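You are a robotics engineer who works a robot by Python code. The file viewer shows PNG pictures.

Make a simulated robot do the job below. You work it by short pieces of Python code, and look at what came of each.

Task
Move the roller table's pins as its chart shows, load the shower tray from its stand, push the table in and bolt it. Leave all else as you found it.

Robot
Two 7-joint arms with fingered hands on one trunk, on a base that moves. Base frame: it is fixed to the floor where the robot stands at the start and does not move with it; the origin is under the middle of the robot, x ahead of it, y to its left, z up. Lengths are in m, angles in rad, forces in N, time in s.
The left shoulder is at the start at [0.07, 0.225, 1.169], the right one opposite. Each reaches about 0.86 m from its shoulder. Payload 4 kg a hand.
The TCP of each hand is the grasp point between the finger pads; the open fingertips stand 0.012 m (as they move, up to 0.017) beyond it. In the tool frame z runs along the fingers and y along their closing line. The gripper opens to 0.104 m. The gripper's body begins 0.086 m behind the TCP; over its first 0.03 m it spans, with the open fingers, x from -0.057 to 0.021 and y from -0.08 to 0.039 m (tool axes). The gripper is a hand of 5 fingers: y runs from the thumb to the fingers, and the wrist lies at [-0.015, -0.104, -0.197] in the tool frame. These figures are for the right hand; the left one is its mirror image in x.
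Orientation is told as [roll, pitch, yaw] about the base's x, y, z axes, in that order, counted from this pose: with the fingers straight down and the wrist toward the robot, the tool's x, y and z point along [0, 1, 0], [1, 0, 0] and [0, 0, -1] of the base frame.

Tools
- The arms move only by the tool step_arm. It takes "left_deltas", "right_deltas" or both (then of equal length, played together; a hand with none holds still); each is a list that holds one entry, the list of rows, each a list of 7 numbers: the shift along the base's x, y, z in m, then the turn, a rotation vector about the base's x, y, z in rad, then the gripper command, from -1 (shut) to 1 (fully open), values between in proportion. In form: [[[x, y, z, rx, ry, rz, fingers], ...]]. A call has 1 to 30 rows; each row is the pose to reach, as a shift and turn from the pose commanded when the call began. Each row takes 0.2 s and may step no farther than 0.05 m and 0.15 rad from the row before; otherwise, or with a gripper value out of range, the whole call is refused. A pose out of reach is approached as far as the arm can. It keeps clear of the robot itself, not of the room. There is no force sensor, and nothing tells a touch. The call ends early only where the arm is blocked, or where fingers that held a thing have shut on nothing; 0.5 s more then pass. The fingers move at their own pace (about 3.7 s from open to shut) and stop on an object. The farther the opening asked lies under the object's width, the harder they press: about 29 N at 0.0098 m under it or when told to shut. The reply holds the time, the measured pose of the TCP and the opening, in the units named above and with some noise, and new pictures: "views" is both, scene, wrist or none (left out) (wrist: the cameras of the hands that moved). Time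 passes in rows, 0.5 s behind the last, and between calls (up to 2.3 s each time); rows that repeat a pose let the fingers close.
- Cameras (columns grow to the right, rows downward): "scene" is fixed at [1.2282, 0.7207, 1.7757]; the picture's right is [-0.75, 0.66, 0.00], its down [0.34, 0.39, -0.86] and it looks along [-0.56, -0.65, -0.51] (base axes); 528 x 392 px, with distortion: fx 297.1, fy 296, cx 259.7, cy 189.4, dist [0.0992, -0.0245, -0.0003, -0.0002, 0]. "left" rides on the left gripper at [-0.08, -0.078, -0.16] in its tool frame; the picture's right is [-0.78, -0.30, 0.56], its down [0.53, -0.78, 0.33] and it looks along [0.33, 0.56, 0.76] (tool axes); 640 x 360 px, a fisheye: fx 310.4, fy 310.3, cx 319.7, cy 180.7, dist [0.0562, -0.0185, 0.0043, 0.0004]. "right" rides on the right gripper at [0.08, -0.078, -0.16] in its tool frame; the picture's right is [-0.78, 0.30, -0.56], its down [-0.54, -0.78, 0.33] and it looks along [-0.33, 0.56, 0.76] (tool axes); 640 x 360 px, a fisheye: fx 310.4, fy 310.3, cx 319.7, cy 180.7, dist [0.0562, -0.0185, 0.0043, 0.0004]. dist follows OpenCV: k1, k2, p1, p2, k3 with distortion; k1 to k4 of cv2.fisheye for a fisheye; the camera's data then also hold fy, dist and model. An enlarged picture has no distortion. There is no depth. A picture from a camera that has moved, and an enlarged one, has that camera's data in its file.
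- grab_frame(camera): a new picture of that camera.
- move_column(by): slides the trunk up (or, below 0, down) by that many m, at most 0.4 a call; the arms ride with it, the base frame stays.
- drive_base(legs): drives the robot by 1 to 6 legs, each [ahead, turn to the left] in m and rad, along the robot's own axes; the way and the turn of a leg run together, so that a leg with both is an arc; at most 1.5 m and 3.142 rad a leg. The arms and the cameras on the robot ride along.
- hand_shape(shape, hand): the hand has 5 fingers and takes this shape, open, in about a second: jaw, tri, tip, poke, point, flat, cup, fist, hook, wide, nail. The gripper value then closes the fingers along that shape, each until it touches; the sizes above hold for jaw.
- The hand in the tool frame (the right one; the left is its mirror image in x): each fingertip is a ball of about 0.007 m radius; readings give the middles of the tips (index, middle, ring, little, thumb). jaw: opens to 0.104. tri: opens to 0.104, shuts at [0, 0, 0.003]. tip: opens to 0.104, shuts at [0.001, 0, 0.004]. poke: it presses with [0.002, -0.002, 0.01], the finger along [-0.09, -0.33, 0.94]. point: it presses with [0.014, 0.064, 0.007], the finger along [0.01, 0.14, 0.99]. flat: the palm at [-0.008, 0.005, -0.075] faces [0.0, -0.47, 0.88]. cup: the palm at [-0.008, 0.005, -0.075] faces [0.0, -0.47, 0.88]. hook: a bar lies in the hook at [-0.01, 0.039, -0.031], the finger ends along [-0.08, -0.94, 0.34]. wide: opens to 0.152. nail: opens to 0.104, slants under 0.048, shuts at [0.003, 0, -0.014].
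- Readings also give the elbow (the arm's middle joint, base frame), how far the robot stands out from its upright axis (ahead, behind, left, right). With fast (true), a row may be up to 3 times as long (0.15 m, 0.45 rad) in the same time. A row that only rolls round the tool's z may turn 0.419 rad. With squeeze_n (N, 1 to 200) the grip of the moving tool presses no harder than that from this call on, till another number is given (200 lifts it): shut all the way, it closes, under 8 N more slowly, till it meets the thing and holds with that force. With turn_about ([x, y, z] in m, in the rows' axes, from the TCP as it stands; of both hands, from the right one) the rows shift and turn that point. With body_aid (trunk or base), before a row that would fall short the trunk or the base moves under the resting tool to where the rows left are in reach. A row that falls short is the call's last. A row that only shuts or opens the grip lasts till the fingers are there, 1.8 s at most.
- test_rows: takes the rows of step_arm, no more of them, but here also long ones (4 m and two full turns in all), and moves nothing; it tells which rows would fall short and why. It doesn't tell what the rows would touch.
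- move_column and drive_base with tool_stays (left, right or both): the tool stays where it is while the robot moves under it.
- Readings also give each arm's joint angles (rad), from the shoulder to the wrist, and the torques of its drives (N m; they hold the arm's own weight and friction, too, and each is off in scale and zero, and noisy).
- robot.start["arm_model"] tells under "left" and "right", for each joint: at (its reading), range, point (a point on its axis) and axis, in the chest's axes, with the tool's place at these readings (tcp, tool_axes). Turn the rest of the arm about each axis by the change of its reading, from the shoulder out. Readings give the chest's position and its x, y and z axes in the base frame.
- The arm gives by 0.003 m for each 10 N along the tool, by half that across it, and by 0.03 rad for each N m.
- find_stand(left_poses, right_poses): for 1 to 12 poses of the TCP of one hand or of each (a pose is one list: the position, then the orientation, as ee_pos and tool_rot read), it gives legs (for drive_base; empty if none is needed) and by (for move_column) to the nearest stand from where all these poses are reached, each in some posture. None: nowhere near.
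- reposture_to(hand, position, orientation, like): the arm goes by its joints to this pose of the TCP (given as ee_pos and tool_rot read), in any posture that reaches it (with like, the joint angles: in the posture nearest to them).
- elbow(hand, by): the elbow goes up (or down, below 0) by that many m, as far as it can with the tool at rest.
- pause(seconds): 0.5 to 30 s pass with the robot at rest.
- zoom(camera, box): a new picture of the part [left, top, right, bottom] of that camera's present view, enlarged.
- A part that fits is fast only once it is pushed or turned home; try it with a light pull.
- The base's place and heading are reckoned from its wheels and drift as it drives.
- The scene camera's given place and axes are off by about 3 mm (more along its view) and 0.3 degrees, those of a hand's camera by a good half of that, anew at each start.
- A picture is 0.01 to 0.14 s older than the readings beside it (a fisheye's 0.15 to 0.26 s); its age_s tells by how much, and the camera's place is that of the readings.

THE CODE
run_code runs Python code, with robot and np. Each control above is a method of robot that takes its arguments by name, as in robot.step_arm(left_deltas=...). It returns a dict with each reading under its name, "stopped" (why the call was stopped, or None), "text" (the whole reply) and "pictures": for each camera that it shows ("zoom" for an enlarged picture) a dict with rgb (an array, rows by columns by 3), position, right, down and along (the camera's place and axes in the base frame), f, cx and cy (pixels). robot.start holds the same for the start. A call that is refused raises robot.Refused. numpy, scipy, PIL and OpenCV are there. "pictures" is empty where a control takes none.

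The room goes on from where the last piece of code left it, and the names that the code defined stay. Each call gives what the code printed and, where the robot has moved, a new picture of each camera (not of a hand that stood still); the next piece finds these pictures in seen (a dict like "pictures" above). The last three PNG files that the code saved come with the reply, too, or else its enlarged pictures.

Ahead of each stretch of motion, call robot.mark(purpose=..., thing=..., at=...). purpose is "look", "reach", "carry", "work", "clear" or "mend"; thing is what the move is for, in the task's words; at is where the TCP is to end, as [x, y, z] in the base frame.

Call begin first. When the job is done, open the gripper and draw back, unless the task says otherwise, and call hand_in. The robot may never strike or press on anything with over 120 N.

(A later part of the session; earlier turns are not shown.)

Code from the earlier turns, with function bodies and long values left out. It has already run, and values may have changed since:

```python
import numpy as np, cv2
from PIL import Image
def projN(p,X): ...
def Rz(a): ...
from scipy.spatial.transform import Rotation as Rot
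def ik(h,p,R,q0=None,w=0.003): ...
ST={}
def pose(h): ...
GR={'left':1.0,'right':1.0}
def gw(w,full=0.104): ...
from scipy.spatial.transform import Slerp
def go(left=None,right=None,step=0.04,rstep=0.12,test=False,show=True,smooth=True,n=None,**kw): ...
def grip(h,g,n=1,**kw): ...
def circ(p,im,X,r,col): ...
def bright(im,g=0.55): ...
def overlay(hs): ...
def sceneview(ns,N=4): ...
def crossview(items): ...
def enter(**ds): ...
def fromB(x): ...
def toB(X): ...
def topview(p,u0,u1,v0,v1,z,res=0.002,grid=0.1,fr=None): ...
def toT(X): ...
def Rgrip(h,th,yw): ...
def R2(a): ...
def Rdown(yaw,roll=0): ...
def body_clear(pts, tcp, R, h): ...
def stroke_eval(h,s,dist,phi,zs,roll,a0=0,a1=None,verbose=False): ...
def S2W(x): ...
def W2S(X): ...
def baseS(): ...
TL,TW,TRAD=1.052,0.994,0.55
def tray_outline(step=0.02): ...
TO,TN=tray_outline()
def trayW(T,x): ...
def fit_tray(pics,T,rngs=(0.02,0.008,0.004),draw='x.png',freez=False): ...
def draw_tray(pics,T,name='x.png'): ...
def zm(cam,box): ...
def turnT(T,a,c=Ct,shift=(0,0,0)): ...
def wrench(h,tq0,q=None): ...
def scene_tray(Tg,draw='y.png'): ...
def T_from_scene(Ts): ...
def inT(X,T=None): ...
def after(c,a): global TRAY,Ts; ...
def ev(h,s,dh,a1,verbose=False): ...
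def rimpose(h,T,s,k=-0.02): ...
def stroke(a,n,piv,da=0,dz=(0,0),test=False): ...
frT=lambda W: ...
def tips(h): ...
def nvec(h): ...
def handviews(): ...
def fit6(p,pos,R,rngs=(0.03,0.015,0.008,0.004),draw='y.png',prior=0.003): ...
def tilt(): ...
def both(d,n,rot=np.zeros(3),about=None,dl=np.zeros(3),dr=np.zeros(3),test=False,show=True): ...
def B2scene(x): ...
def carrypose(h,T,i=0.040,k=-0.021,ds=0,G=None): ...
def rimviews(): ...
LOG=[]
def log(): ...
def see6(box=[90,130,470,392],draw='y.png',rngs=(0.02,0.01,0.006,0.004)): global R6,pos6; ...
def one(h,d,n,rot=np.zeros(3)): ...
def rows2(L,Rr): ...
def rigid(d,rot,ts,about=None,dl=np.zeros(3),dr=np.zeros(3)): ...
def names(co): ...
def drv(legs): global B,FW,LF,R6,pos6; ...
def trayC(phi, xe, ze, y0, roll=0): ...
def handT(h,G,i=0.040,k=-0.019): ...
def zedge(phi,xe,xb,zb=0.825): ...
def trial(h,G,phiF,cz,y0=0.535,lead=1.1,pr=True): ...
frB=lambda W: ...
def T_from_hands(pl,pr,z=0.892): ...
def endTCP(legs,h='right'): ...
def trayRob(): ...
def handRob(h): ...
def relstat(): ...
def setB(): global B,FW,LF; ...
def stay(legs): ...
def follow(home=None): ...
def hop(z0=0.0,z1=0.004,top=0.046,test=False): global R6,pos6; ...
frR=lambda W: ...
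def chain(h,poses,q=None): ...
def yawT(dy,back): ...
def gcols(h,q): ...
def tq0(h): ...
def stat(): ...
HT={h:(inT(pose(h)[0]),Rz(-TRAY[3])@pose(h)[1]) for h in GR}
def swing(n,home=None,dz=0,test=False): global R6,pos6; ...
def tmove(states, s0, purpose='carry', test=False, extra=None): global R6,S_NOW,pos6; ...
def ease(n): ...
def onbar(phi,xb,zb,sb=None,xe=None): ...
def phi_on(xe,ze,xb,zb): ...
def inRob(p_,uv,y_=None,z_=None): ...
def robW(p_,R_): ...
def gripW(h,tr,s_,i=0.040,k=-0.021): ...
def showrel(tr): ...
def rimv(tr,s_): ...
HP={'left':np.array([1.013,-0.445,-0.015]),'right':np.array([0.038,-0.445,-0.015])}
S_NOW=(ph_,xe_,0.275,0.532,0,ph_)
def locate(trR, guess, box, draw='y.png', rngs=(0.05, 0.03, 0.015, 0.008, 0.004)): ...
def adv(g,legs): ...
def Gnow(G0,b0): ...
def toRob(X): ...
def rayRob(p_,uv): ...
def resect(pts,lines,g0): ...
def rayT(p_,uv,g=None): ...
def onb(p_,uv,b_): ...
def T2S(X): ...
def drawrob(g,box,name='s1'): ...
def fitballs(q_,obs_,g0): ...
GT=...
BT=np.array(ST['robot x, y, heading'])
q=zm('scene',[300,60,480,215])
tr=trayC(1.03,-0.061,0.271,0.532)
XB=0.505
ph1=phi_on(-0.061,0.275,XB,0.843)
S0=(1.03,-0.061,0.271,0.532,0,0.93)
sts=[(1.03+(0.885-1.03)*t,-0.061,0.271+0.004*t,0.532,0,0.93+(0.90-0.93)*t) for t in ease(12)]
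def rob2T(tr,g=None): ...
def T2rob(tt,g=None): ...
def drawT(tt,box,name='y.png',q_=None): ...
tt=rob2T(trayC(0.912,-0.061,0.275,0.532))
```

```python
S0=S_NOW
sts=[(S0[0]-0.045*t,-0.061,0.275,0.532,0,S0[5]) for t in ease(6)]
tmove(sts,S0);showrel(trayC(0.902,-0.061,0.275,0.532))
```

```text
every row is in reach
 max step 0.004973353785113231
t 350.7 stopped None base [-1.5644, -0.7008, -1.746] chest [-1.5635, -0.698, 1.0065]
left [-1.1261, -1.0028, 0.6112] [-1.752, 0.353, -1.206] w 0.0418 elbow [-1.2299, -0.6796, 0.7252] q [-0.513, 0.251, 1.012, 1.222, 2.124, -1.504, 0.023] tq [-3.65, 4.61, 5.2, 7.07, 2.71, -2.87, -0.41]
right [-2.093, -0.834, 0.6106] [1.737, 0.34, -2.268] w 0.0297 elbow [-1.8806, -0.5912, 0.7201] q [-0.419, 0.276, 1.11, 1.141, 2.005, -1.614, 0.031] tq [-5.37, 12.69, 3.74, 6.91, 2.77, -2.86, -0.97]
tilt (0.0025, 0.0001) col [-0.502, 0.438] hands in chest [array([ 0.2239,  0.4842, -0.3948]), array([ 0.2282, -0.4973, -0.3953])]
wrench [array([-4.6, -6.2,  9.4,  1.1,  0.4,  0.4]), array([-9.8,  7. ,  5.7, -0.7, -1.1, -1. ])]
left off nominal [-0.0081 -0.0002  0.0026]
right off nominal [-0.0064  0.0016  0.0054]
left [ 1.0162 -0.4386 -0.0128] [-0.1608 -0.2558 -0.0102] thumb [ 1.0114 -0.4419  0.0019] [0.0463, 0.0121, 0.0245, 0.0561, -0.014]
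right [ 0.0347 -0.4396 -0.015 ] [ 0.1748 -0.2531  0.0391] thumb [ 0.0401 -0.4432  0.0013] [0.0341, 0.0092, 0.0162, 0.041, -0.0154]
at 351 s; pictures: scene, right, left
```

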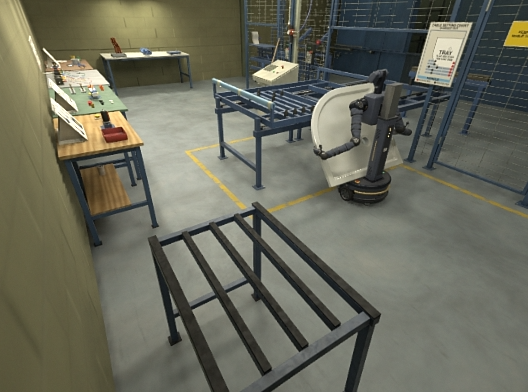

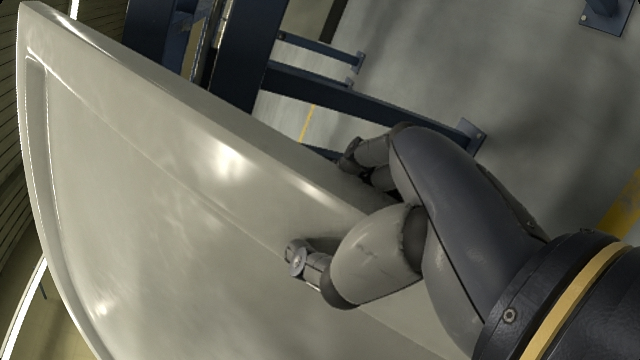

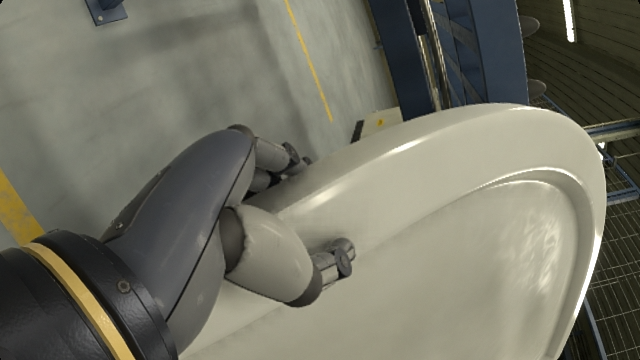

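```python
TR=trayC(0.892,-0.061,0.275,0.532)
rimv(TR,0.44)
print([j['range'] for j in robot.start['arm_model']['left']['joints']] if 'joints' in robot.start['arm_model']['left'] else robot.start['arm_model']['left'])
W_={h:[(*gripW(h,TR,0.40,0.034),gw(0.09)),(*gripW(h,TR,0.32,0.034),None),(*gripW(h,TR,0.31,0.040),None)] for h in GR}
go(left=W_['left'],right=W_['right'],test=True)
for L_ in LOG[-22:]:
    b_=L_['robot x, y, heading'];Q=Rz(-b_[2])
    print(round(L_['time']),L_['chest position'][2],(Q@(np.array(L_['left_ee_pos'])-np.r_[b_[:2],0])).round(3),L_['left_joint angles'],L_['stopped'])
```

```text
{'at': [0.70686, 0.24888, -0.29356, 1.79245, 0.2611, -1.77256, 0.34104], 'range': [[-1.15192, 2.96706], [-0.40143, 2.56563], [-2.56563, 2.56563], [0.03491, 2.51327], [-2.86234, 2.86234], [-2.00713, 2.00713], [-3.00197, 3.00197]], 'point': [[0.0698, 0.155, 0.0001], [0.0698, 0.225, 0.0001], [0.1321, 0.2494, -0.0729], [0.293, 0.3007, -0.2317], [0.3699, 0.2717, -0.1726], [0.4999, 0.2026, -0.0217], [0.533, 0.2026, -0.0656]], 'axis': [[0.0, -1.0, 0.0], [0.7603, 0.0, 0.6496], [-0.6296, -0.2462, 0.7369], [-0.0669, -0.9277, -0.3672], [-0.6166, 0.3278, -0.7158], [-0.2671, -0.9424, -0.2014], [-0.602, 0.0, 0.7985]], 'slides': [False, False, False, False, False, False, False], 'tcp': [0.6044, 0.1877, -0.2189], 'tool_axes': [[0.0, 1.0, 0.0], [1.0, 0.0, 0.0002], [0.0002, 0.0, -1.0]]}
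7 every row is in reach
left fingertips at the last pose, as now bent (base frame): [[-1.099, -0.966, 0.486], [-1.117, -0.934, 0.489], [-1.11, -0.933, 0.468], [-1.083, -0.939, 0.442], [-1.124, -0.922, 0.517]]
right fingertips at the last pose, as now bent (base frame): [[-2.101, -0.776, 0.492], [-2.079, -0.759, 0.49], [-2.08, -0.755, 0.473], [-2.1, -0.751, 0.448], [-2.068, -0.752, 0.518]]
276 1.1888 [0.613 0.418 0.883] [0.792, 0.817, -0.382, 0.972, 1.302, -1.539, 1.398] stopped in row 5 (right hand): the arm was blocked; the commanded pose is now the measured one
282 1.2562 [0.412 0.456 0.873] [-0.48, 1.236, 0.178, 1.686, 1.508, -1.019, 1.623] None
286 1.2567 [0.409 0.452 0.871] [-0.49, 1.232, 0.185, 1.696, 1.508, -1.019, 1.628] None
290 1.2563 [0.618 0.297 0.871] [0.721, 0.648, -0.531, 1.103, 1.143, -1.401, 1.452] None
292 1.2567 [0.616 0.294 0.899] [0.735, 0.672, -0.489, 1.126, 1.213, -1.48, 1.449] None
297 1.2575 [0.306 0.476 0.905] [-0.85, 0.81, 0.82, 1.885, 1.454, -1.333, 1.524] None
298 1.2568 [0.301 0.48  0.905] [-0.855, 0.806, 0.827, 1.883, 1.45, -1.337, 1.525] None
303 1.2567 [0.253 0.482 0.752] [-0.607, 0.346, 0.745, 1.328, 1.773, -1.059, 0.353] None
307 1.0074 [0.253 0.482 0.752] [-1.018, 0.443, 1.131, 2.011, 1.873, -1.112, 0.981] None
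311 1.0066 [0.175 0.483 0.568] [-0.691, 0.209, 0.993, 1.344, 1.983, -1.333, 0.124] None
313 1.0066 [0.167 0.483 0.534] [-0.623, 0.229, 0.983, 1.161, 1.995, -1.389, -0.014] None
314 1.0069 [0.166 0.483 0.525] [-0.59, 0.237, 0.99, 1.087, 2.0, -1.41, -0.106] None
316 1.0085 [0.153 0.485 0.529] [-0.588, 0.271, 0.993, 1.0, 2.04, -1.511, -0.112] stopped in row 6 (left hand): the arm was blocked; the commanded pose is now the measured one
320 1.0062 [0.23  0.483 0.61 ] [-0.667, 0.168, 0.997, 1.569, 1.925, -1.19, 0.269] None
327 1.0064 [0.145 0.48  0.664] [-0.712, 0.112, 1.169, 1.44, 2.225, -1.527, 0.061] None
333 1.0073 [0.15  0.479 0.664] [-0.712, 0.113, 1.169, 1.438, 2.225, -1.527, 0.059] None
340 1.0056 [0.15  0.482 0.661] [-0.691, 0.15, 1.15, 1.395, 2.227, -1.557, 0.056] None
343 1.0062 [0.156 0.485 0.657] [-0.67, 0.182, 1.129, 1.353, 2.227, -1.585, 0.052] None
344 1.0061 [0.166 0.485 0.65 ] [-0.646, 0.211, 1.105, 1.312, 2.225, -1.604, 0.054] None
346 1.0062 [0.161 0.484 0.653] [-0.648, 0.211, 1.107, 1.314, 2.227, -1.606, 0.054] None
349 1.0059 [0.213 0.482 0.618] [-0.539, 0.248, 1.025, 1.244, 2.142, -1.522, 0.044] None
351 1.0065 [0.221 0.484 0.611] [-0.513, 0.251, 1.012, 1.222, 2.124, -1.504, 0.023] None
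at 351 s; pictures: scene, z.png
```

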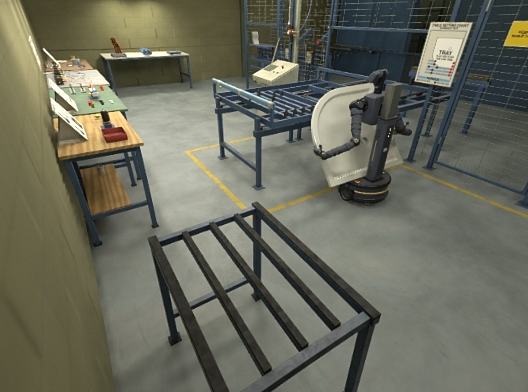

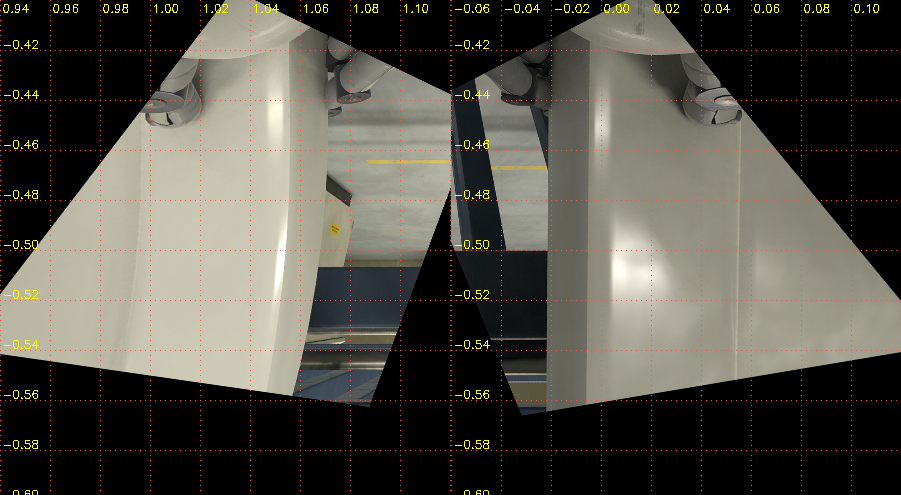

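```python
TR=trayC(0.890,-0.061,0.275,0.533)
robot.mark(purpose="reach",thing="shower tray",at=[float(x) for x in gripW('right',TR,0.31)[0]])
grip('both',gw(0.09));stat();showrel(TR)
```

```text
t 352.5 stopped None base [-1.5644, -0.701, -1.746] chest [-1.5617, -0.6968, 1.0066]
left [-1.1264, -1.0002, 0.6125] [-1.73, 0.338, -1.178] w 0.095 elbow [-1.2362, -0.6738, 0.7298] q [-0.522, 0.232, 1.025, 1.255, 2.119, -1.484, 0.016] tq [-2.58, 4.96, 3.62, 4.05, 1.28, -0.89, 0.0]
right [-2.0924, -0.8282, 0.6119] [1.714, 0.326, -2.304] w 0.0929 elbow [-1.8729, -0.5856, 0.717] q [-0.431, 0.25, 1.126, 1.185, 2.0, -1.587, 0.028] tq [-3.29, 13.43, 1.97, 5.33, 1.35, -1.09, -0.19]
tilt (0.0003, 0.0002) col [-0.502, 0.438] hands in chest [array([ 0.2218,  0.482 , -0.3941]), array([ 0.2233, -0.4992, -0.3945])]
wrench [array([ 1.9,  0.7, -2.2,  0.4,  0.1, -0.2]), array([-0.8,  1. , -2.2,  0. , -0.8, -0.2])]
left [ 1.0164 -0.438  -0.0046] [-0.1299 -0.2687 -0.0224] thumb [ 0.9864 -0.4264  0.0384] [0.0588, 0.0521, 0.0515, 0.0566, -0.0536]
right [ 0.0353 -0.437  -0.0042] [ 0.1367 -0.2647  0.0474] thumb [ 0.0637 -0.4249  0.0387] [0.0594, 0.0512, 0.0523, 0.0574, -0.0528]
at 353 s; pictures: scene, right, left
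```

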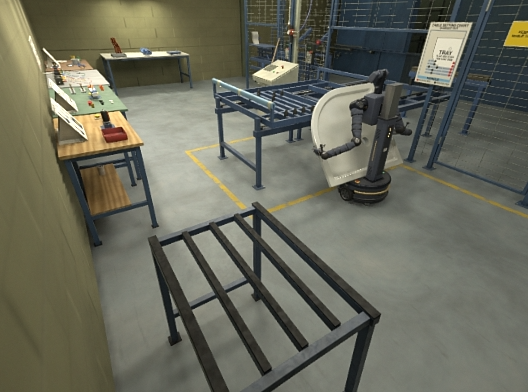

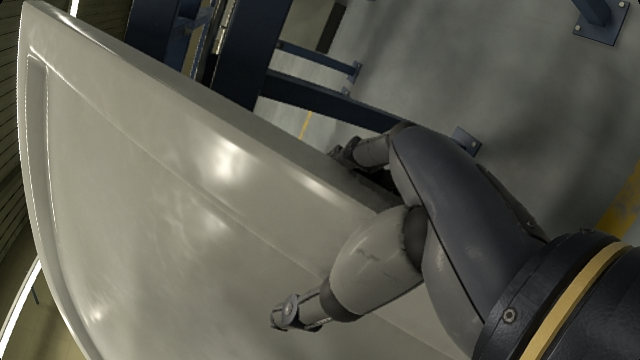

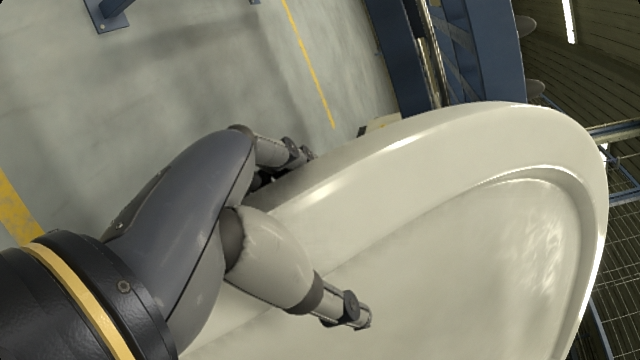

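```python
W_={}
for h in GR:
    p0_,Rc_=pose(h);pa,Ra_=gripW(h,TR,0.425,0.034);Rm_=Slerp([0,1],Rot.from_matrix([Rc_,Ra_]))(0.5).as_matrix()
    W_[h]=[(pa,Rm_,None),(*gripW(h,TR,0.335,0.034),None),(*gripW(h,TR,0.31,0.040),None)]
go(left=W_['left'],right=W_['right'],n=11,step=0.025,rstep=0.06);stat();showrel(TR);rimv(TR,0.31)
```

```text
t 355.2 stopped None base [-1.5644, -0.7009, -1.746] chest [-1.5619, -0.6966, 1.0067]
left [-1.1183, -0.9325, 0.5036] [-1.497, 0.51, -0.965] w 0.0917 elbow [-1.2461, -0.6582, 0.7316] q [-0.576, 0.194, 1.025, 1.058, 1.974, -1.384, -0.148] tq [-5.27, 1.97, 1.77, 1.95, 0.08, -1.35, 0.25]
right [-2.0789, -0.7642, 0.5042] [1.48, 0.505, -2.546] w 0.0891 elbow [-1.8547, -0.5667, 0.7246] q [-0.504, 0.201, 1.14, 1.018, 1.852, -1.447, -0.129] tq [-6.4, 9.47, 1.4, 3.15, 0.45, -1.32, 0.01]
tilt (0.0002, 0.0005) col [-0.502, 0.438] hands in chest [array([ 0.1539,  0.4781, -0.5033]), array([ 0.158 , -0.4972, -0.5022])]
wrench [array([ 0.4, -2.2, -6.5, -0.1,  0.3, -0.2]), array([-0.8,  4.3, -4.9,  0. , -0.7, -0.6])]
left [ 1.0126 -0.3106 -0.0203] [-0.0021 -0.0025  0.0046] thumb [ 0.9771 -0.3111  0.02  ] [0.052, 0.0521, 0.0526, 0.0552, -0.0536]
right [ 0.0374 -0.3122 -0.0213] [-0.0112  0.0089 -0.0008] thumb [ 0.0723 -0.3131  0.0185] [0.0522, 0.0512, 0.0523, 0.0521, -0.0528]
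at 355 s; pictures: scene, right, left, z.png
```

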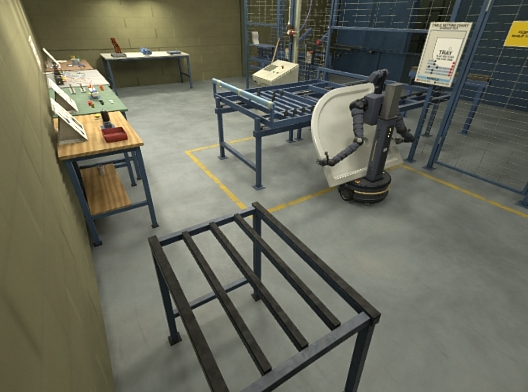

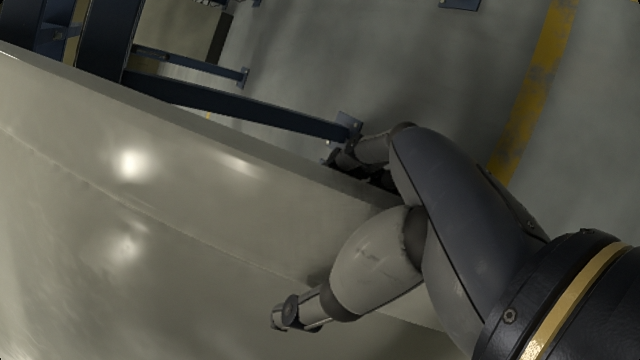

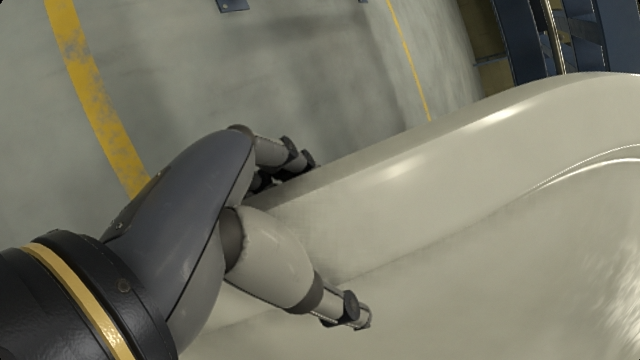

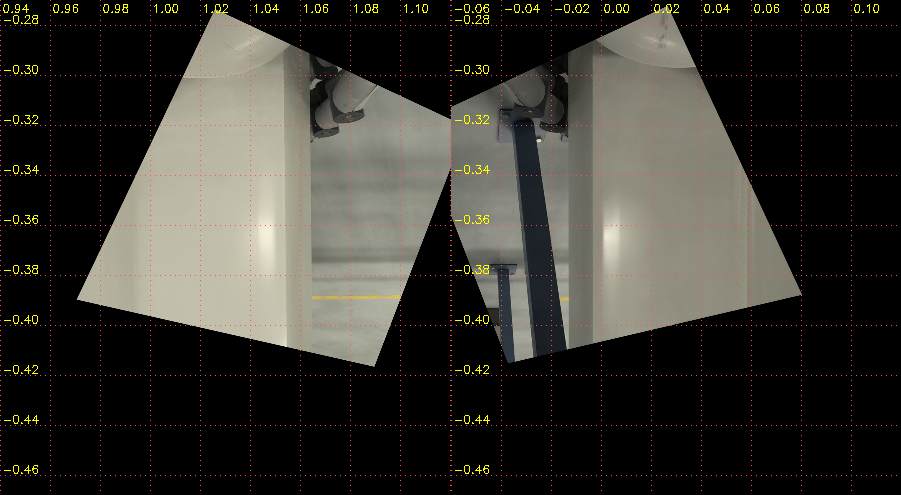

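```python
grip('both',-1,2);stat();showrel(TR);handviews()
# plan the swing
def simul(states,cz,q0=None,verbose=True):
    q={h:np.array(ST[h+'_joint angles']) for h in GR} if q0 is None else dict(q0)
    for s_,z_ in zip(states,np.broadcast_to(cz,len(states))):
        tr=trayC(*s_[:5]);Rh=trayC(s_[5],*s_[1:5])[1];o=f'{np.round(s_,3)} cz{z_:.2f}'
        for h in GR:
            p_=tr[0]+tr[1]@HP[h];q[h],e_,pts=ik(h,p_-[-0.004,0,z_],Rh@HT[h][1],q[h])
            el=tr[1].T@(pts[3]+[-0.004,0,z_]-tr[0]);o+=f'\n    {h} p{p_.round(2)} e{e_:.3f} q{q[h].round(2)} elbow {el.round(2)}'
        o+=f' chest clr {(tr[1].T@(np.array([0.15,0.1,z_-0.19])-tr[0]))[2]:.2f}'
        if verbose: print(o)
    return q
for h in GR: HP[h]=TR[1].T@(handRob(h)[0]-TR[0])
XB=0.518;print(phi_on(-0.061,0.275,XB,0.843));SB=(XB+0.061-0.092*np.sin(0.89))/np.cos(0.89);print(SB,onbar(0.89,XB,0.843,sb=SB))
sts=[(ph,*onbar(ph,XB+0.28,0.843,sb=SB),0.533,0,ph) for ph in [0.89,0.8,0.7,0.6,0.5,0.4,0.3,0.2,0.1]]
simul(sts,1.006)
```

```text
t 358.9 stopped None base [-1.5644, -0.701, -1.746] chest [-1.5618, -0.6967, 1.0066]
left [-1.119, -0.932, 0.5042] [-1.5, 0.516, -0.983] w 0.0317 elbow [-1.2425, -0.6572, 0.7337] q [-0.574, 0.204, 1.019, 1.044, 1.974, -1.398, -0.15] tq [-4.73, 2.8, 2.65, 1.9, 0.75, -1.15, 0.21]
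right [-2.0787, -0.7625, 0.503] [1.489, 0.51, -2.525] w 0.0323 elbow [-1.8571, -0.5687, 0.7231] q [-0.499, 0.216, 1.133, 0.991, 1.854, -1.466, -0.138] tq [-5.37, 11.38, 2.25, 4.4, 1.61, -0.96, 0.04]
tilt (0.0003, 0.0004) col [-0.502, 0.438] hands in chest [array([ 0.1535,  0.4772, -0.5025]), array([ 0.1563, -0.4974, -0.5034])]
wrench [array([ 0.2, -0.2, -6.4, -0.1, -0.2, -0.1]), array([ 1.2,  2.5, -1.8, -0.1, -0.8, -0.9])]
left [ 1.0118 -0.3108 -0.0196] [-0.0188  0.     -0.0011] thumb [ 0.9889 -0.3118  0.0065] [0.0237, 0.009, 0.0173, 0.0546, -0.0346]
right [ 0.0373 -0.3101 -0.0206] [0.0075 0.0068 0.0027] thumb [ 0.0619 -0.3109  0.006 ] [0.0229, 0.0075, 0.0148, 0.054, -0.0361]
0.889480646563876
0.8063230090950743 (np.float64(-0.0609999999999999), np.float64(0.2743350766961836))
[0.89  0.219 0.274 0.533 0.    0.89 ] cz1.01
    left p[0.43 0.48 0.5 ] e0.000 q[-0.09  0.31  0.75  1.    1.7  -1.02  0.11] elbow [ 0.87 -0.22  0.39]
    right p[ 0.43 -0.5   0.5 ] e0.000 q[-0.01  0.31  0.86  0.91  1.59 -1.11  0.07] elbow [ 0.19 -0.24  0.38] chest clr 0.39
[0.8   0.17  0.329 0.533 0.    0.8  ] cz1.01
    left p[0.4  0.48 0.54] e0.000 q[-0.25  0.3   0.74  1.29  1.6  -1.    0.39] elbow [ 0.87 -0.15  0.38]
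    right p[ 0.4  -0.5   0.54] e0.000 q[-0.16  0.28  0.86  1.23  1.5  -1.11  0.35] elbow [ 0.2  -0.16  0.36] chest clr 0.35
[0.7   0.122 0.394 0.533 0.    0.7  ] cz1.01
    left p[0.37 0.48 0.58] e0.000 q[-0.4   0.32  0.77  1.55  1.49 -1.02  0.67] elbow [ 0.88 -0.08  0.35]
    right p[ 0.37 -0.5   0.58] e0.000 q[-0.29  0.28  0.88  1.49  1.41 -1.15  0.62] elbow [ 0.2  -0.1   0.32] chest clr 0.30
[0.6   0.081 0.464 0.533 0.    0.6  ] cz1.01
    left p[0.35 0.48 0.62] e0.000 q[-0.51  0.36  0.82  1.75  1.42 -1.1   0.91] elbow [ 0.89 -0.03  0.31]
    right p[ 0.35 -0.5   0.62] e0.000 q[-0.4   0.31  0.92  1.69  1.35 -1.23  0.85] elbow [ 0.19 -0.04  0.28] chest clr 0.25
[0.5   0.046 0.537 0.533 0.    0.5  ] cz1.01
    left p[0.33 0.48 0.67] e0.000 q[-0.61  0.43  0.9   1.91  1.39 -1.2   1.13] elbow [0.91 0.02 0.26]
    right p[ 0.33 -0.5   0.67] e0.000 q[-0.48  0.37  0.98  1.85  1.32 -1.35  1.06] elbow [0.17 0.   0.22] chest clr 0.19
[0.4   0.02  0.614 0.533 0.    0.4  ] cz1.01
    left p[0.31 0.48 0.72] e0.000 q[-0.68  0.51  1.01  2.03  1.4  -1.33  1.32] elbow [0.93 0.05 0.2 ]
    right p[ 0.31 -0.5   0.72] e0.000 q[-0.54  0.46  1.06  1.97  1.34 -1.48  1.25] elbow [0.14 0.03 0.16] chest clr 0.14
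[0.3   0.001 0.693 0.533 0.    0.3  ] cz1.01
    left p[0.3  0.48 0.77] e0.000 q[-0.73  0.62  1.13  2.1   1.46 -1.48  1.49] elbow [0.97 0.06 0.14]
    right p[ 0.3  -0.5   0.76] e0.000 q[-0.57  0.58  1.14  2.04  1.39 -1.62  1.43] elbow [0.11 0.04 0.1 ] chest clr 0.07
[ 0.2   -0.011  0.773  0.533  0.     0.2  ] cz1.01
    left p[0.3  0.48 0.82] e0.000 q[-0.76  0.76  1.25  2.12  1.54 -1.64  1.65] elbow [1.   0.06 0.08]
    right p[ 0.3  -0.5   0.81] e0.000 q[-0.59  0.73  1.23  2.07  1.47 -1.77  1.59] elbow [0.07 0.04 0.05] chest clr 0.01
[ 0.1   -0.013  0.854  0.533  0.     0.1  ] cz1.01
    left p[0.3  0.48 0.87] e0.000 q[-0.77  0.92  1.36  2.09  1.64 -1.79  1.8 ] elbow [1.03 0.04 0.02]
    right p[ 0.3  -0.5   0.86] e0.000 q[-0.6   0.9   1.31  2.04  1.57 -1.91  1.75] elbow [ 0.04  0.02 -0.01] chest clr -0.05
at 359 s; pictures: scene, right, left, x.png
```

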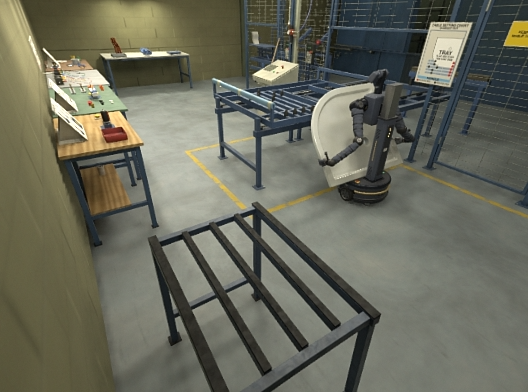

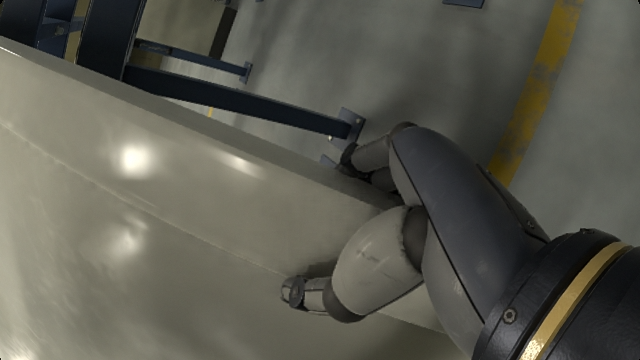

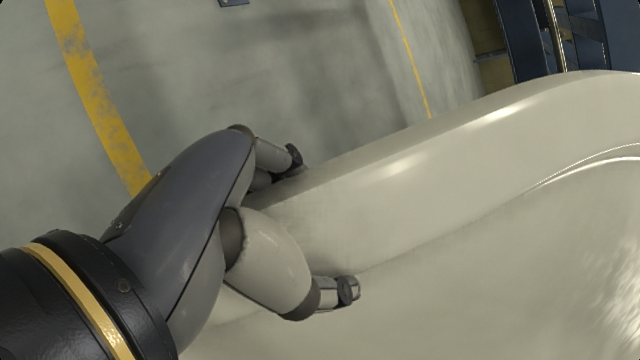

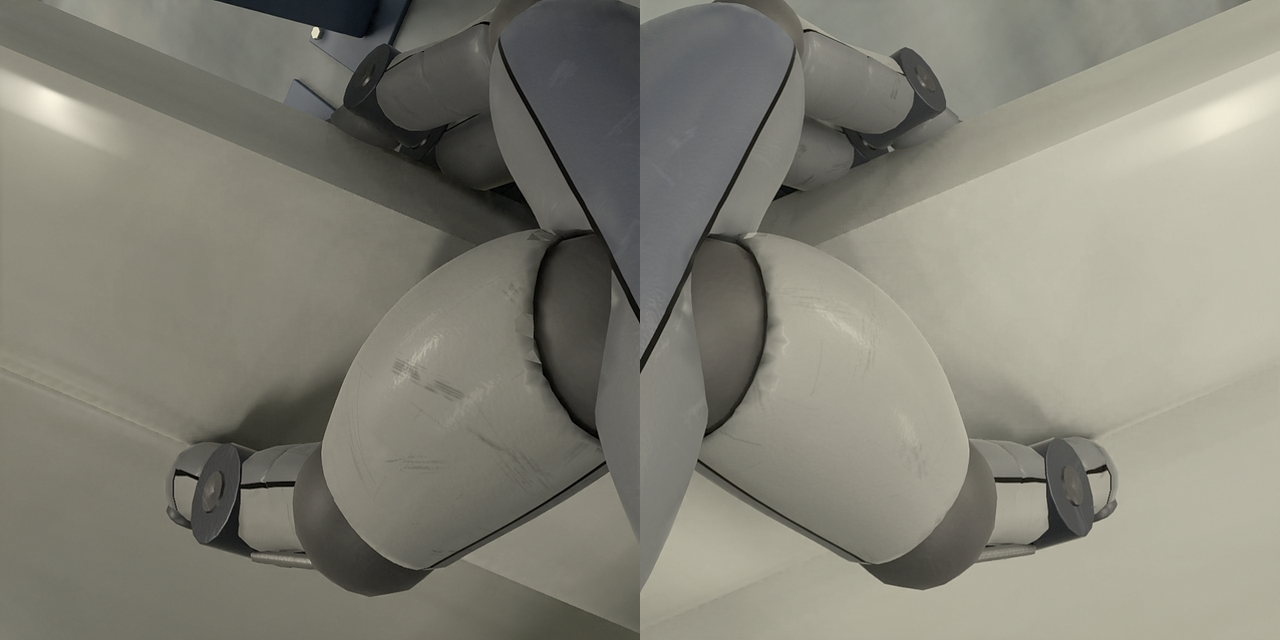

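```python
S0=(0.89,-0.061,0.275,0.533,0,0.89)
sts=[(0.89,-0.061+0.002*t,0.275+0.016*t,0.533,0,0.89) for t in ease(6)]
tmove(sts,S0);showrel(TR)
```

```text
every row is in reach
 max step 0.004031128874149278
t 360.4 stopped None base [-1.5644, -0.701, -1.746] chest [-1.563, -0.6987, 1.0052]
left [-1.1168, -0.9333, 0.5076] [-1.521, 0.536, -0.994] w 0.0314 elbow [-1.2405, -0.6592, 0.7317] q [-0.581, 0.209, 1.018, 1.052, 1.977, -1.41, -0.117] tq [-3.6, 6.83, 7.49, 13.85, 8.34, -10.32, 0.47]
right [-2.0794, -0.764, 0.5082] [1.507, 0.54, -2.521] w 0.0326 elbow [-1.8569, -0.563, 0.7263] q [-0.511, 0.213, 1.131, 1.019, 1.855, -1.468, -0.084] tq [-3.36, 20.46, 5.51, 15.78, 9.57, -8.81, 0.1]
tilt (0.0034, -0.0002) col [-0.502, 0.438] hands in chest [array([ 0.1539,  0.4807, -0.497 ]), array([ 0.1571, -0.4967, -0.4966])]
wrench [array([ -7.1, -16.8,  47.9,   0.6,  -0.1,   0.3]), array([-1.5, 12.4, 47.3, -0.7, -1. , -0.2])]
left off nominal [-0.0011  0.0024 -0.0126]
right off nominal [-0.0004 -0.0004 -0.0108]
left [ 1.0142 -0.314  -0.0181] [-0.0361  0.0019  0.0196] thumb [ 0.9908 -0.3118  0.007 ] [0.0259, 0.0106, 0.0174, 0.0587, -0.0341]
right [ 0.0369 -0.3152 -0.0186] [ 0.0239  0.0172 -0.0255] thumb [ 0.0611 -0.3129  0.0066] [0.0253, 0.0118, 0.0205, 0.0562, -0.0347]
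at 360 s; pictures: scene, right, left
```

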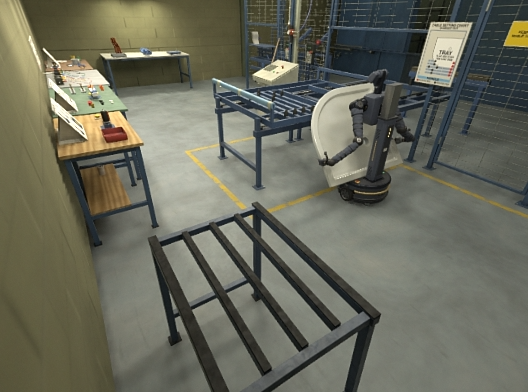

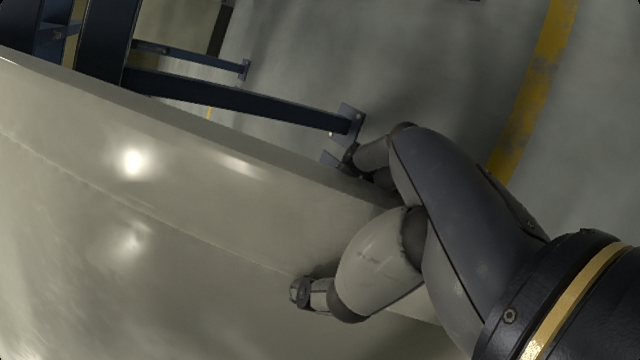

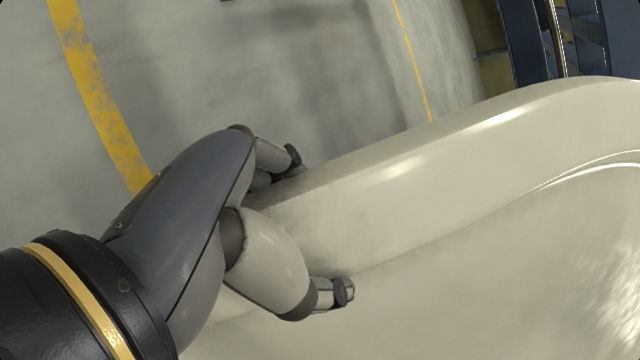

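```python
robot.mark(purpose="carry",thing="shower tray",at=[float(x) for x in pose('right')[0]])
TRW=robW(*TR)
stay([[-0.22,0]])
def W2rob(tw):
    b_=ST['robot x, y, heading'];Q=Rz(-b_[2]);return Q@(tw[0]-np.r_[b_[:2],0]),Q@tw[1]
print(Gnow(GT,BT));showrel(W2rob(TRW))
```

```text
t 365.3 stopped None base [-1.52, -0.4739, -1.749] chest [-1.5269, -0.4708, 1.0076]
left [-1.117, -0.9133, 0.5099] [-1.505, 0.543, -0.983] w 0.0302 elbow [-1.1938, -0.5307, 0.7001] q [-0.265, 0.293, 0.787, 1.115, 1.785, -1.091, 0.134] tq [12.23, 7.91, 0.18, 15.44, 5.56, -0.14, 0.41]
right [-2.0774, -0.7453, 0.5065] [1.498, 0.546, -2.522] w 0.0325 elbow [-1.8535, -0.4417, 0.6985] q [-0.173, 0.279, 0.909, 1.045, 1.648, -1.178, 0.129] tq [17.79, 23.31, 0.47, 20.04, 8.72, -2.25, 0.33]
tilt (-0.0004, 0.0019) col [-0.502, 0.438] hands in chest [array([ 0.3631,  0.4805, -0.4987]), array([ 0.367 , -0.4944, -0.5003])]
wrench [array([21.5, -9.8, 15.6,  1.4,  0.7,  1.9]), array([15.4,  4.1, 30.8, -0.7, -0.7, -0.5])]
[-0.3996  0.8332 -1.5762]
left [ 1.0106 -0.3034 -0.0014] [-0.0305  0.0164  0.0176] thumb [ 0.9845 -0.2943  0.0244] [0.0188, 0.0058, 0.0146, 0.0555, -0.0361]
right [ 0.0356 -0.302  -0.0051] [ 0.0258  0.0269 -0.0222] thumb [ 0.0616 -0.2922  0.0188] [0.0249, 0.0092, 0.0172, 0.0551, -0.0345]
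at 365 s; pictures: scene, right, left
```

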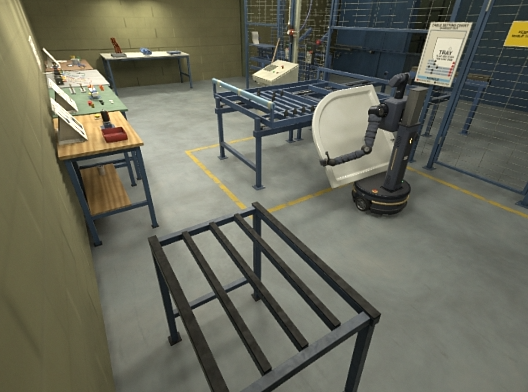

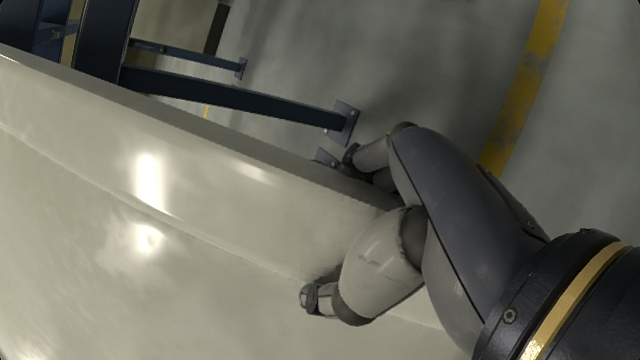

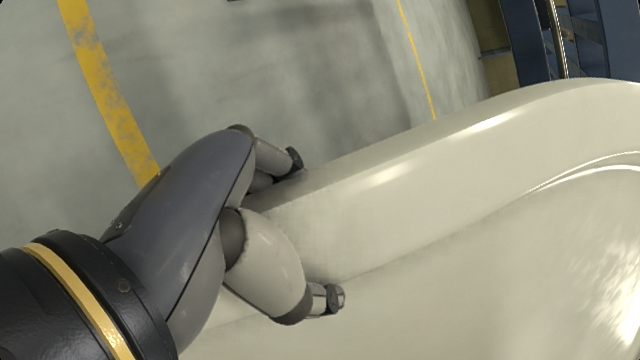

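```python
def fromhands(xb,zb=0.843,s=0.31,k=-0.019):
    m=(handRob('left')[0]+handRob('right')[0])/2;dx,dz=xb-m[0],zb-m[2];D=np.hypot(dx,dz);ph=np.arctan2(dz,dx)+np.arcsin((0.092+k)/D);return ph,s+np.sqrt(D*D-(0.092+k)**2)
XB=0.518+0.2313
ph,sb=fromhands(XB);print(ph,sb,onbar(ph,XB,0.843,sb=sb),[handRob(h)[0] for h in GR])
tr=trayC(ph,*onbar(ph,XB,0.843,sb=sb),0.531);showrel(tr)
drawT(rob2T(tr),[300,75,430,215]);drawrob(Gnow(GT,BT),[310,90,460,220])
```

```text
0.8580760294011422 0.815605894356199 (np.float64(0.14637403107372948), np.float64(0.2860823661411922)) [array([0.361 , 0.4745, 0.5099]), array([ 0.3659, -0.5005,  0.5065])]
left [ 1.0055 -0.3097 -0.016 ] [-0.0285 -0.0156  0.0191] thumb [ 0.9794 -0.2998  0.0094] [0.0188, 0.0058, 0.0146, 0.0555, -0.0361]
right [ 0.0305 -0.3103 -0.022 ] [ 0.0284 -0.005  -0.0199] thumb [ 0.0565 -0.2997  0.0016] [0.0249, 0.0092, 0.0172, 0.0551, -0.0345]
at 365 s; pictures: y.png, s1.png
```

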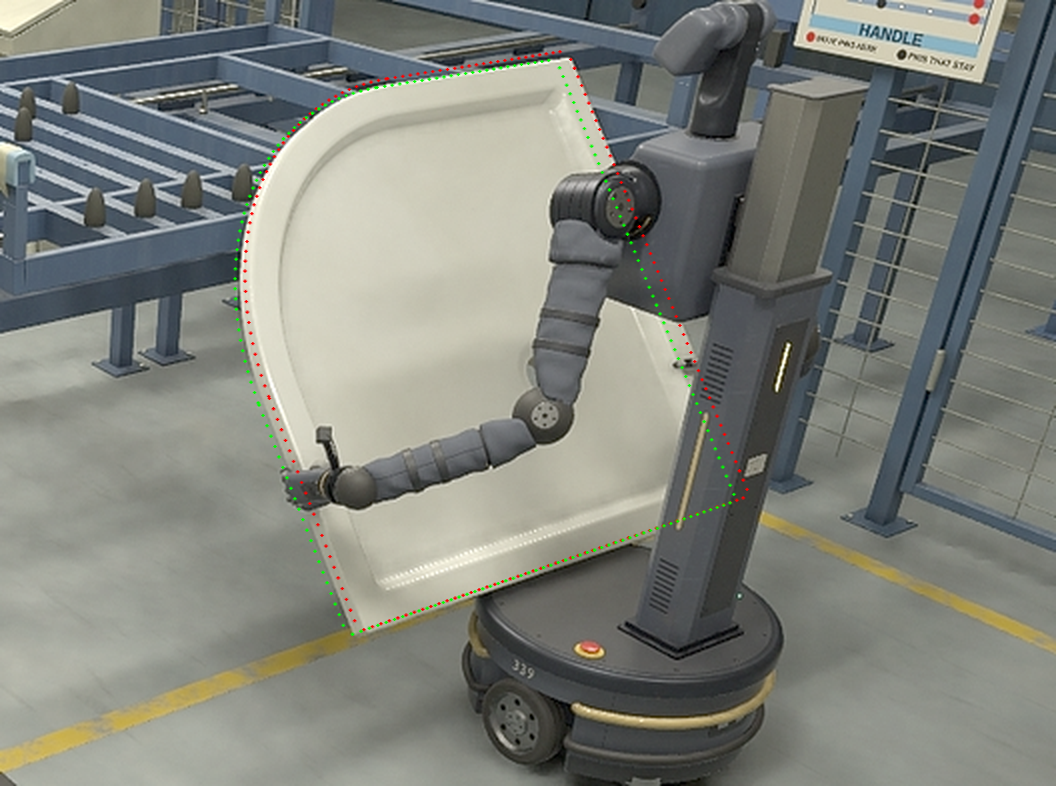

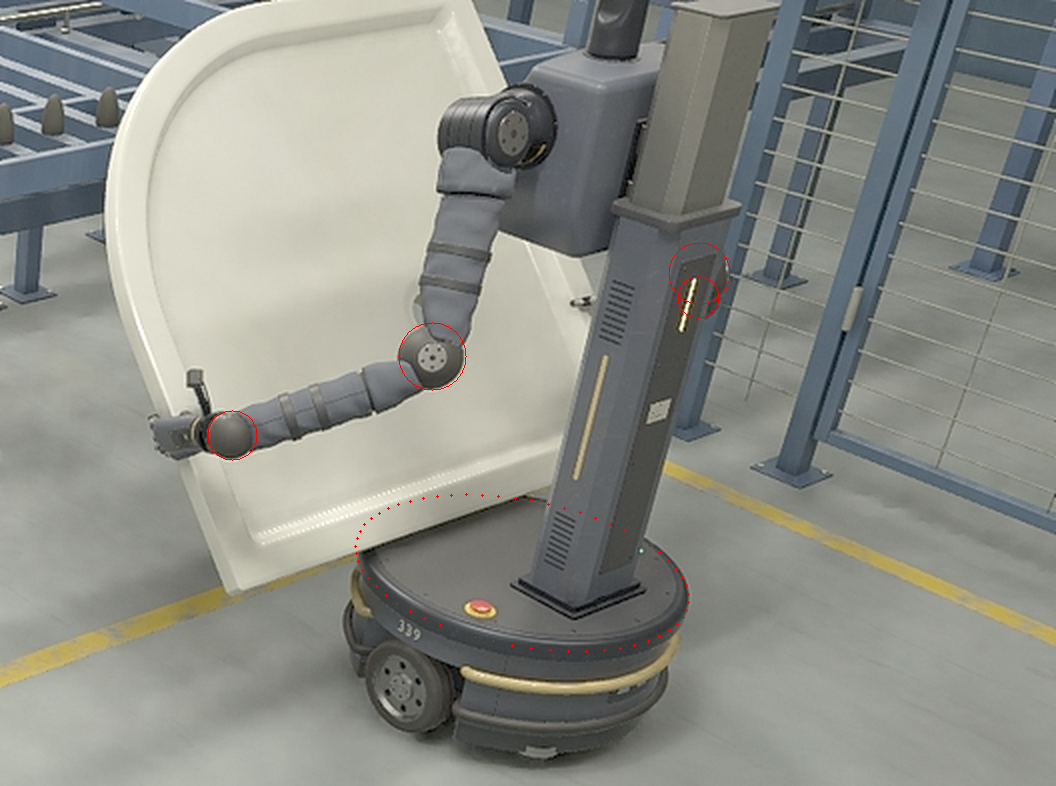

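```python
PINS={'H1':(0.225,0),'H2':(0.111,0),'H3':(0,0),'H4':(-0.113,0.0155),'H5':(-0.228,0.0155),'R3c3':(0,-0.579),'R4c2':(-0.113,-0.742),'R5c2':(-0.228,-0.735),'R3c1':(0,-0.935),'R2c2':(0.111,-0.744),'R1c2':(0.225,-0.746)}
PROF=np.array([[r_*np.cos(t),r_*np.sin(t),0.843+z_] for r_,z_ in [(0.02,0.005),(0.02,0.03),(0.017,0.045),(0.012,0.059),(0.006,0.067),(0,0.069)] for t in np.linspace(0,2*np.pi,12,endpoint=False)])
def inset(X):
    x,s=X[:,0],-X[:,1];i=np.minimum(np.minimum(x,s),np.minimum(TL-x,TW-s));cx_,cs_=TL-TRAD,TW-TRAD
    m=(x>cx_)&(s>cs_);return np.where(m,TRAD-np.hypot(x-cx_,s-cs_),i)
def pinclr(tt):
    o={}
    for n,(a_,b_) in PINS.items():
        X=(PROF+[a_,b_,0]-tt[0])@tt[1];i=inset(X);d=np.interp(i,[0.058,0.085],[-0.033,-0.092])-X[:,2];m=i>-0.005
        if m.any(): o[n]=(round(float(d[m].min()),3),round(float(i[-1]),3))
    return o
def onedge(phi,roll,sb,y0,xb,lift=0,xc=0.09,hp=None):
    # floor's right edge point (xc,-sb) rests on the table edge
    p_,R_=trayC(phi,0,0,y0,roll);c=p_+R_@np.array([xc,-sb,-0.092]);return (phi,xb-c[0],0.843+lift-c[2],y0,roll,phi if hp is None else hp)
for ph,ro,y0 in [(0.7,0,0.535),(0.56,0,0.535),(0.4,0,0.535),(0.3,0,0.535),(0.3,0.05,0.58),(0.2,0.08,0.62),(0.06,0.12,0.66)]:
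    s_=onedge(ph,ro,0.82,y0,XB);print(np.round(s_,3),pinclr(rob2T(trayC(*s_[:5]))))
for sb in [0.8,0.7,0.6,0.5]:
    s_=onedge(0.06,0.12,sb,0.66,XB);print(sb,pinclr(rob2T(trayC(*s_[:5]))))
```

```text
[0.7   0.063 0.385 0.535 0.    0.7  ] {'H4': (0.057, -0.022), 'H5': (0.027, 0.034)}
[0.56  0.006 0.485 0.535 0.    0.56 ] {'H4': (0.047, -0.02), 'H5': (0.024, 0.036)}
[ 0.4   -0.042  0.608  0.535  0.     0.4  ] {'H4': (0.026, -0.016), 'H5': (0.019, 0.04)}
[ 0.3   -0.061  0.689  0.535  0.     0.3  ] {'H4': (0.019, -0.013), 'H5': (0.011, 0.044)}
[ 0.3   -0.068  0.712  0.58   0.05   0.3  ] {'H4': (0.107, -0.037), 'H5': (0.046, 0.026)}
[ 0.2   -0.081  0.811  0.62   0.08   0.2  ] {'H5': (0.061, 0.011)}
[ 0.06  -0.079  0.953  0.66   0.12   0.06 ] {'H5': (0.082, -0.001)}
0.8 {'H5': (0.082, 0.015)}
0.7 {'H4': (0.096, 0.005), 'H5': (0.023, 0.091)}
0.6 {'H4': (0.072, 0.059), 'H5': (0.023, 0.156)}
0.5 {'H3': (0.119, -0.016), 'H4': (0.037, 0.096), 'H5': (0.023, 0.204)}
at 365 s; pictures: none, as the robot has not moved
```

```python
ph,sb=fromhands(XB,s=0.318);S0=(ph,*onbar(ph,XB,0.843,sb=sb),0.537,0,ph);tr=trayC(*S0[:5])
for h in GR: HP[h]=tr[1].T@(handRob(h)[0]-tr[0])
print(HP,sb)
sts=[]
for t in ease(26):
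    p_=ph+(0.54-ph)*t;sts.append((p_,*onbar(p_,XB,0.843,sb=sb),0.537,0,p_))
tmove(sts,S0);print(fromhands(XB,s=0.318,k=-0.014));showrel(trayC(*S_NOW[:5]))
```

```text
{'left': array([ 1.0115, -0.3177, -0.016 ]), 'right': array([ 0.0365, -0.3183, -0.022 ])} 0.823605894356199
every row is in reach
 max step 0.00980706735842476
t 370.9 stopped None base [-1.5201, -0.4741, -1.749] chest [-1.5264, -0.4734, 1.0068]
left [-1.1019, -0.8345, 0.6446] [-1.22, 0.759, -0.824] w 0.031 elbow [-1.1465, -0.4123, 0.7733] q [-0.747, 0.372, 0.913, 1.822, 1.616, -1.112, 0.881] tq [6.55, 10.84, 12.9, 19.89, 8.38, 4.59, 0.47]
right [-2.0612, -0.6655, 0.639] [1.21, 0.759, -2.692] w 0.0326 elbow [-1.8441, -0.3199, 0.7451] q [-0.595, 0.309, 1.009, 1.773, 1.494, -1.279, 0.867] tq [9.58, 28.36, 8.73, 24.12, 11.46, 3.72, 0.26]
tilt (0.0015, 0.0012) col [-0.502, 0.438] hands in chest [array([ 0.2811,  0.4811, -0.3624]), array([ 0.2839, -0.493 , -0.3668])]
wrench [array([  8.2, -10.8,  39.2,   2.4,  -0.4,   2.4]), array([14.8,  5.6, 48.8, -0.8, -0.2,  0.3])]
left off nominal [ 0.0043  0.001  -0.0034]
right off nominal [ 0.0044  0.0019 -0.0043]
(np.float64(0.5609342774519186), np.float64(0.8203654977895423))
left [ 1.0125 -0.3196 -0.0212] [-0.0459 -0.0215  0.0137] thumb [ 0.9878 -0.3071  0.0042] [0.0212, 0.0085, 0.0154, 0.0586, -0.0352]
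right [ 0.0384 -0.3199 -0.0279] [ 0.0403 -0.0116 -0.0213] thumb [ 0.0641 -0.3077 -0.0042] [0.0271, 0.0116, 0.0188, 0.0557, -0.0344]
at 371 s; pictures: scene, right, left
```

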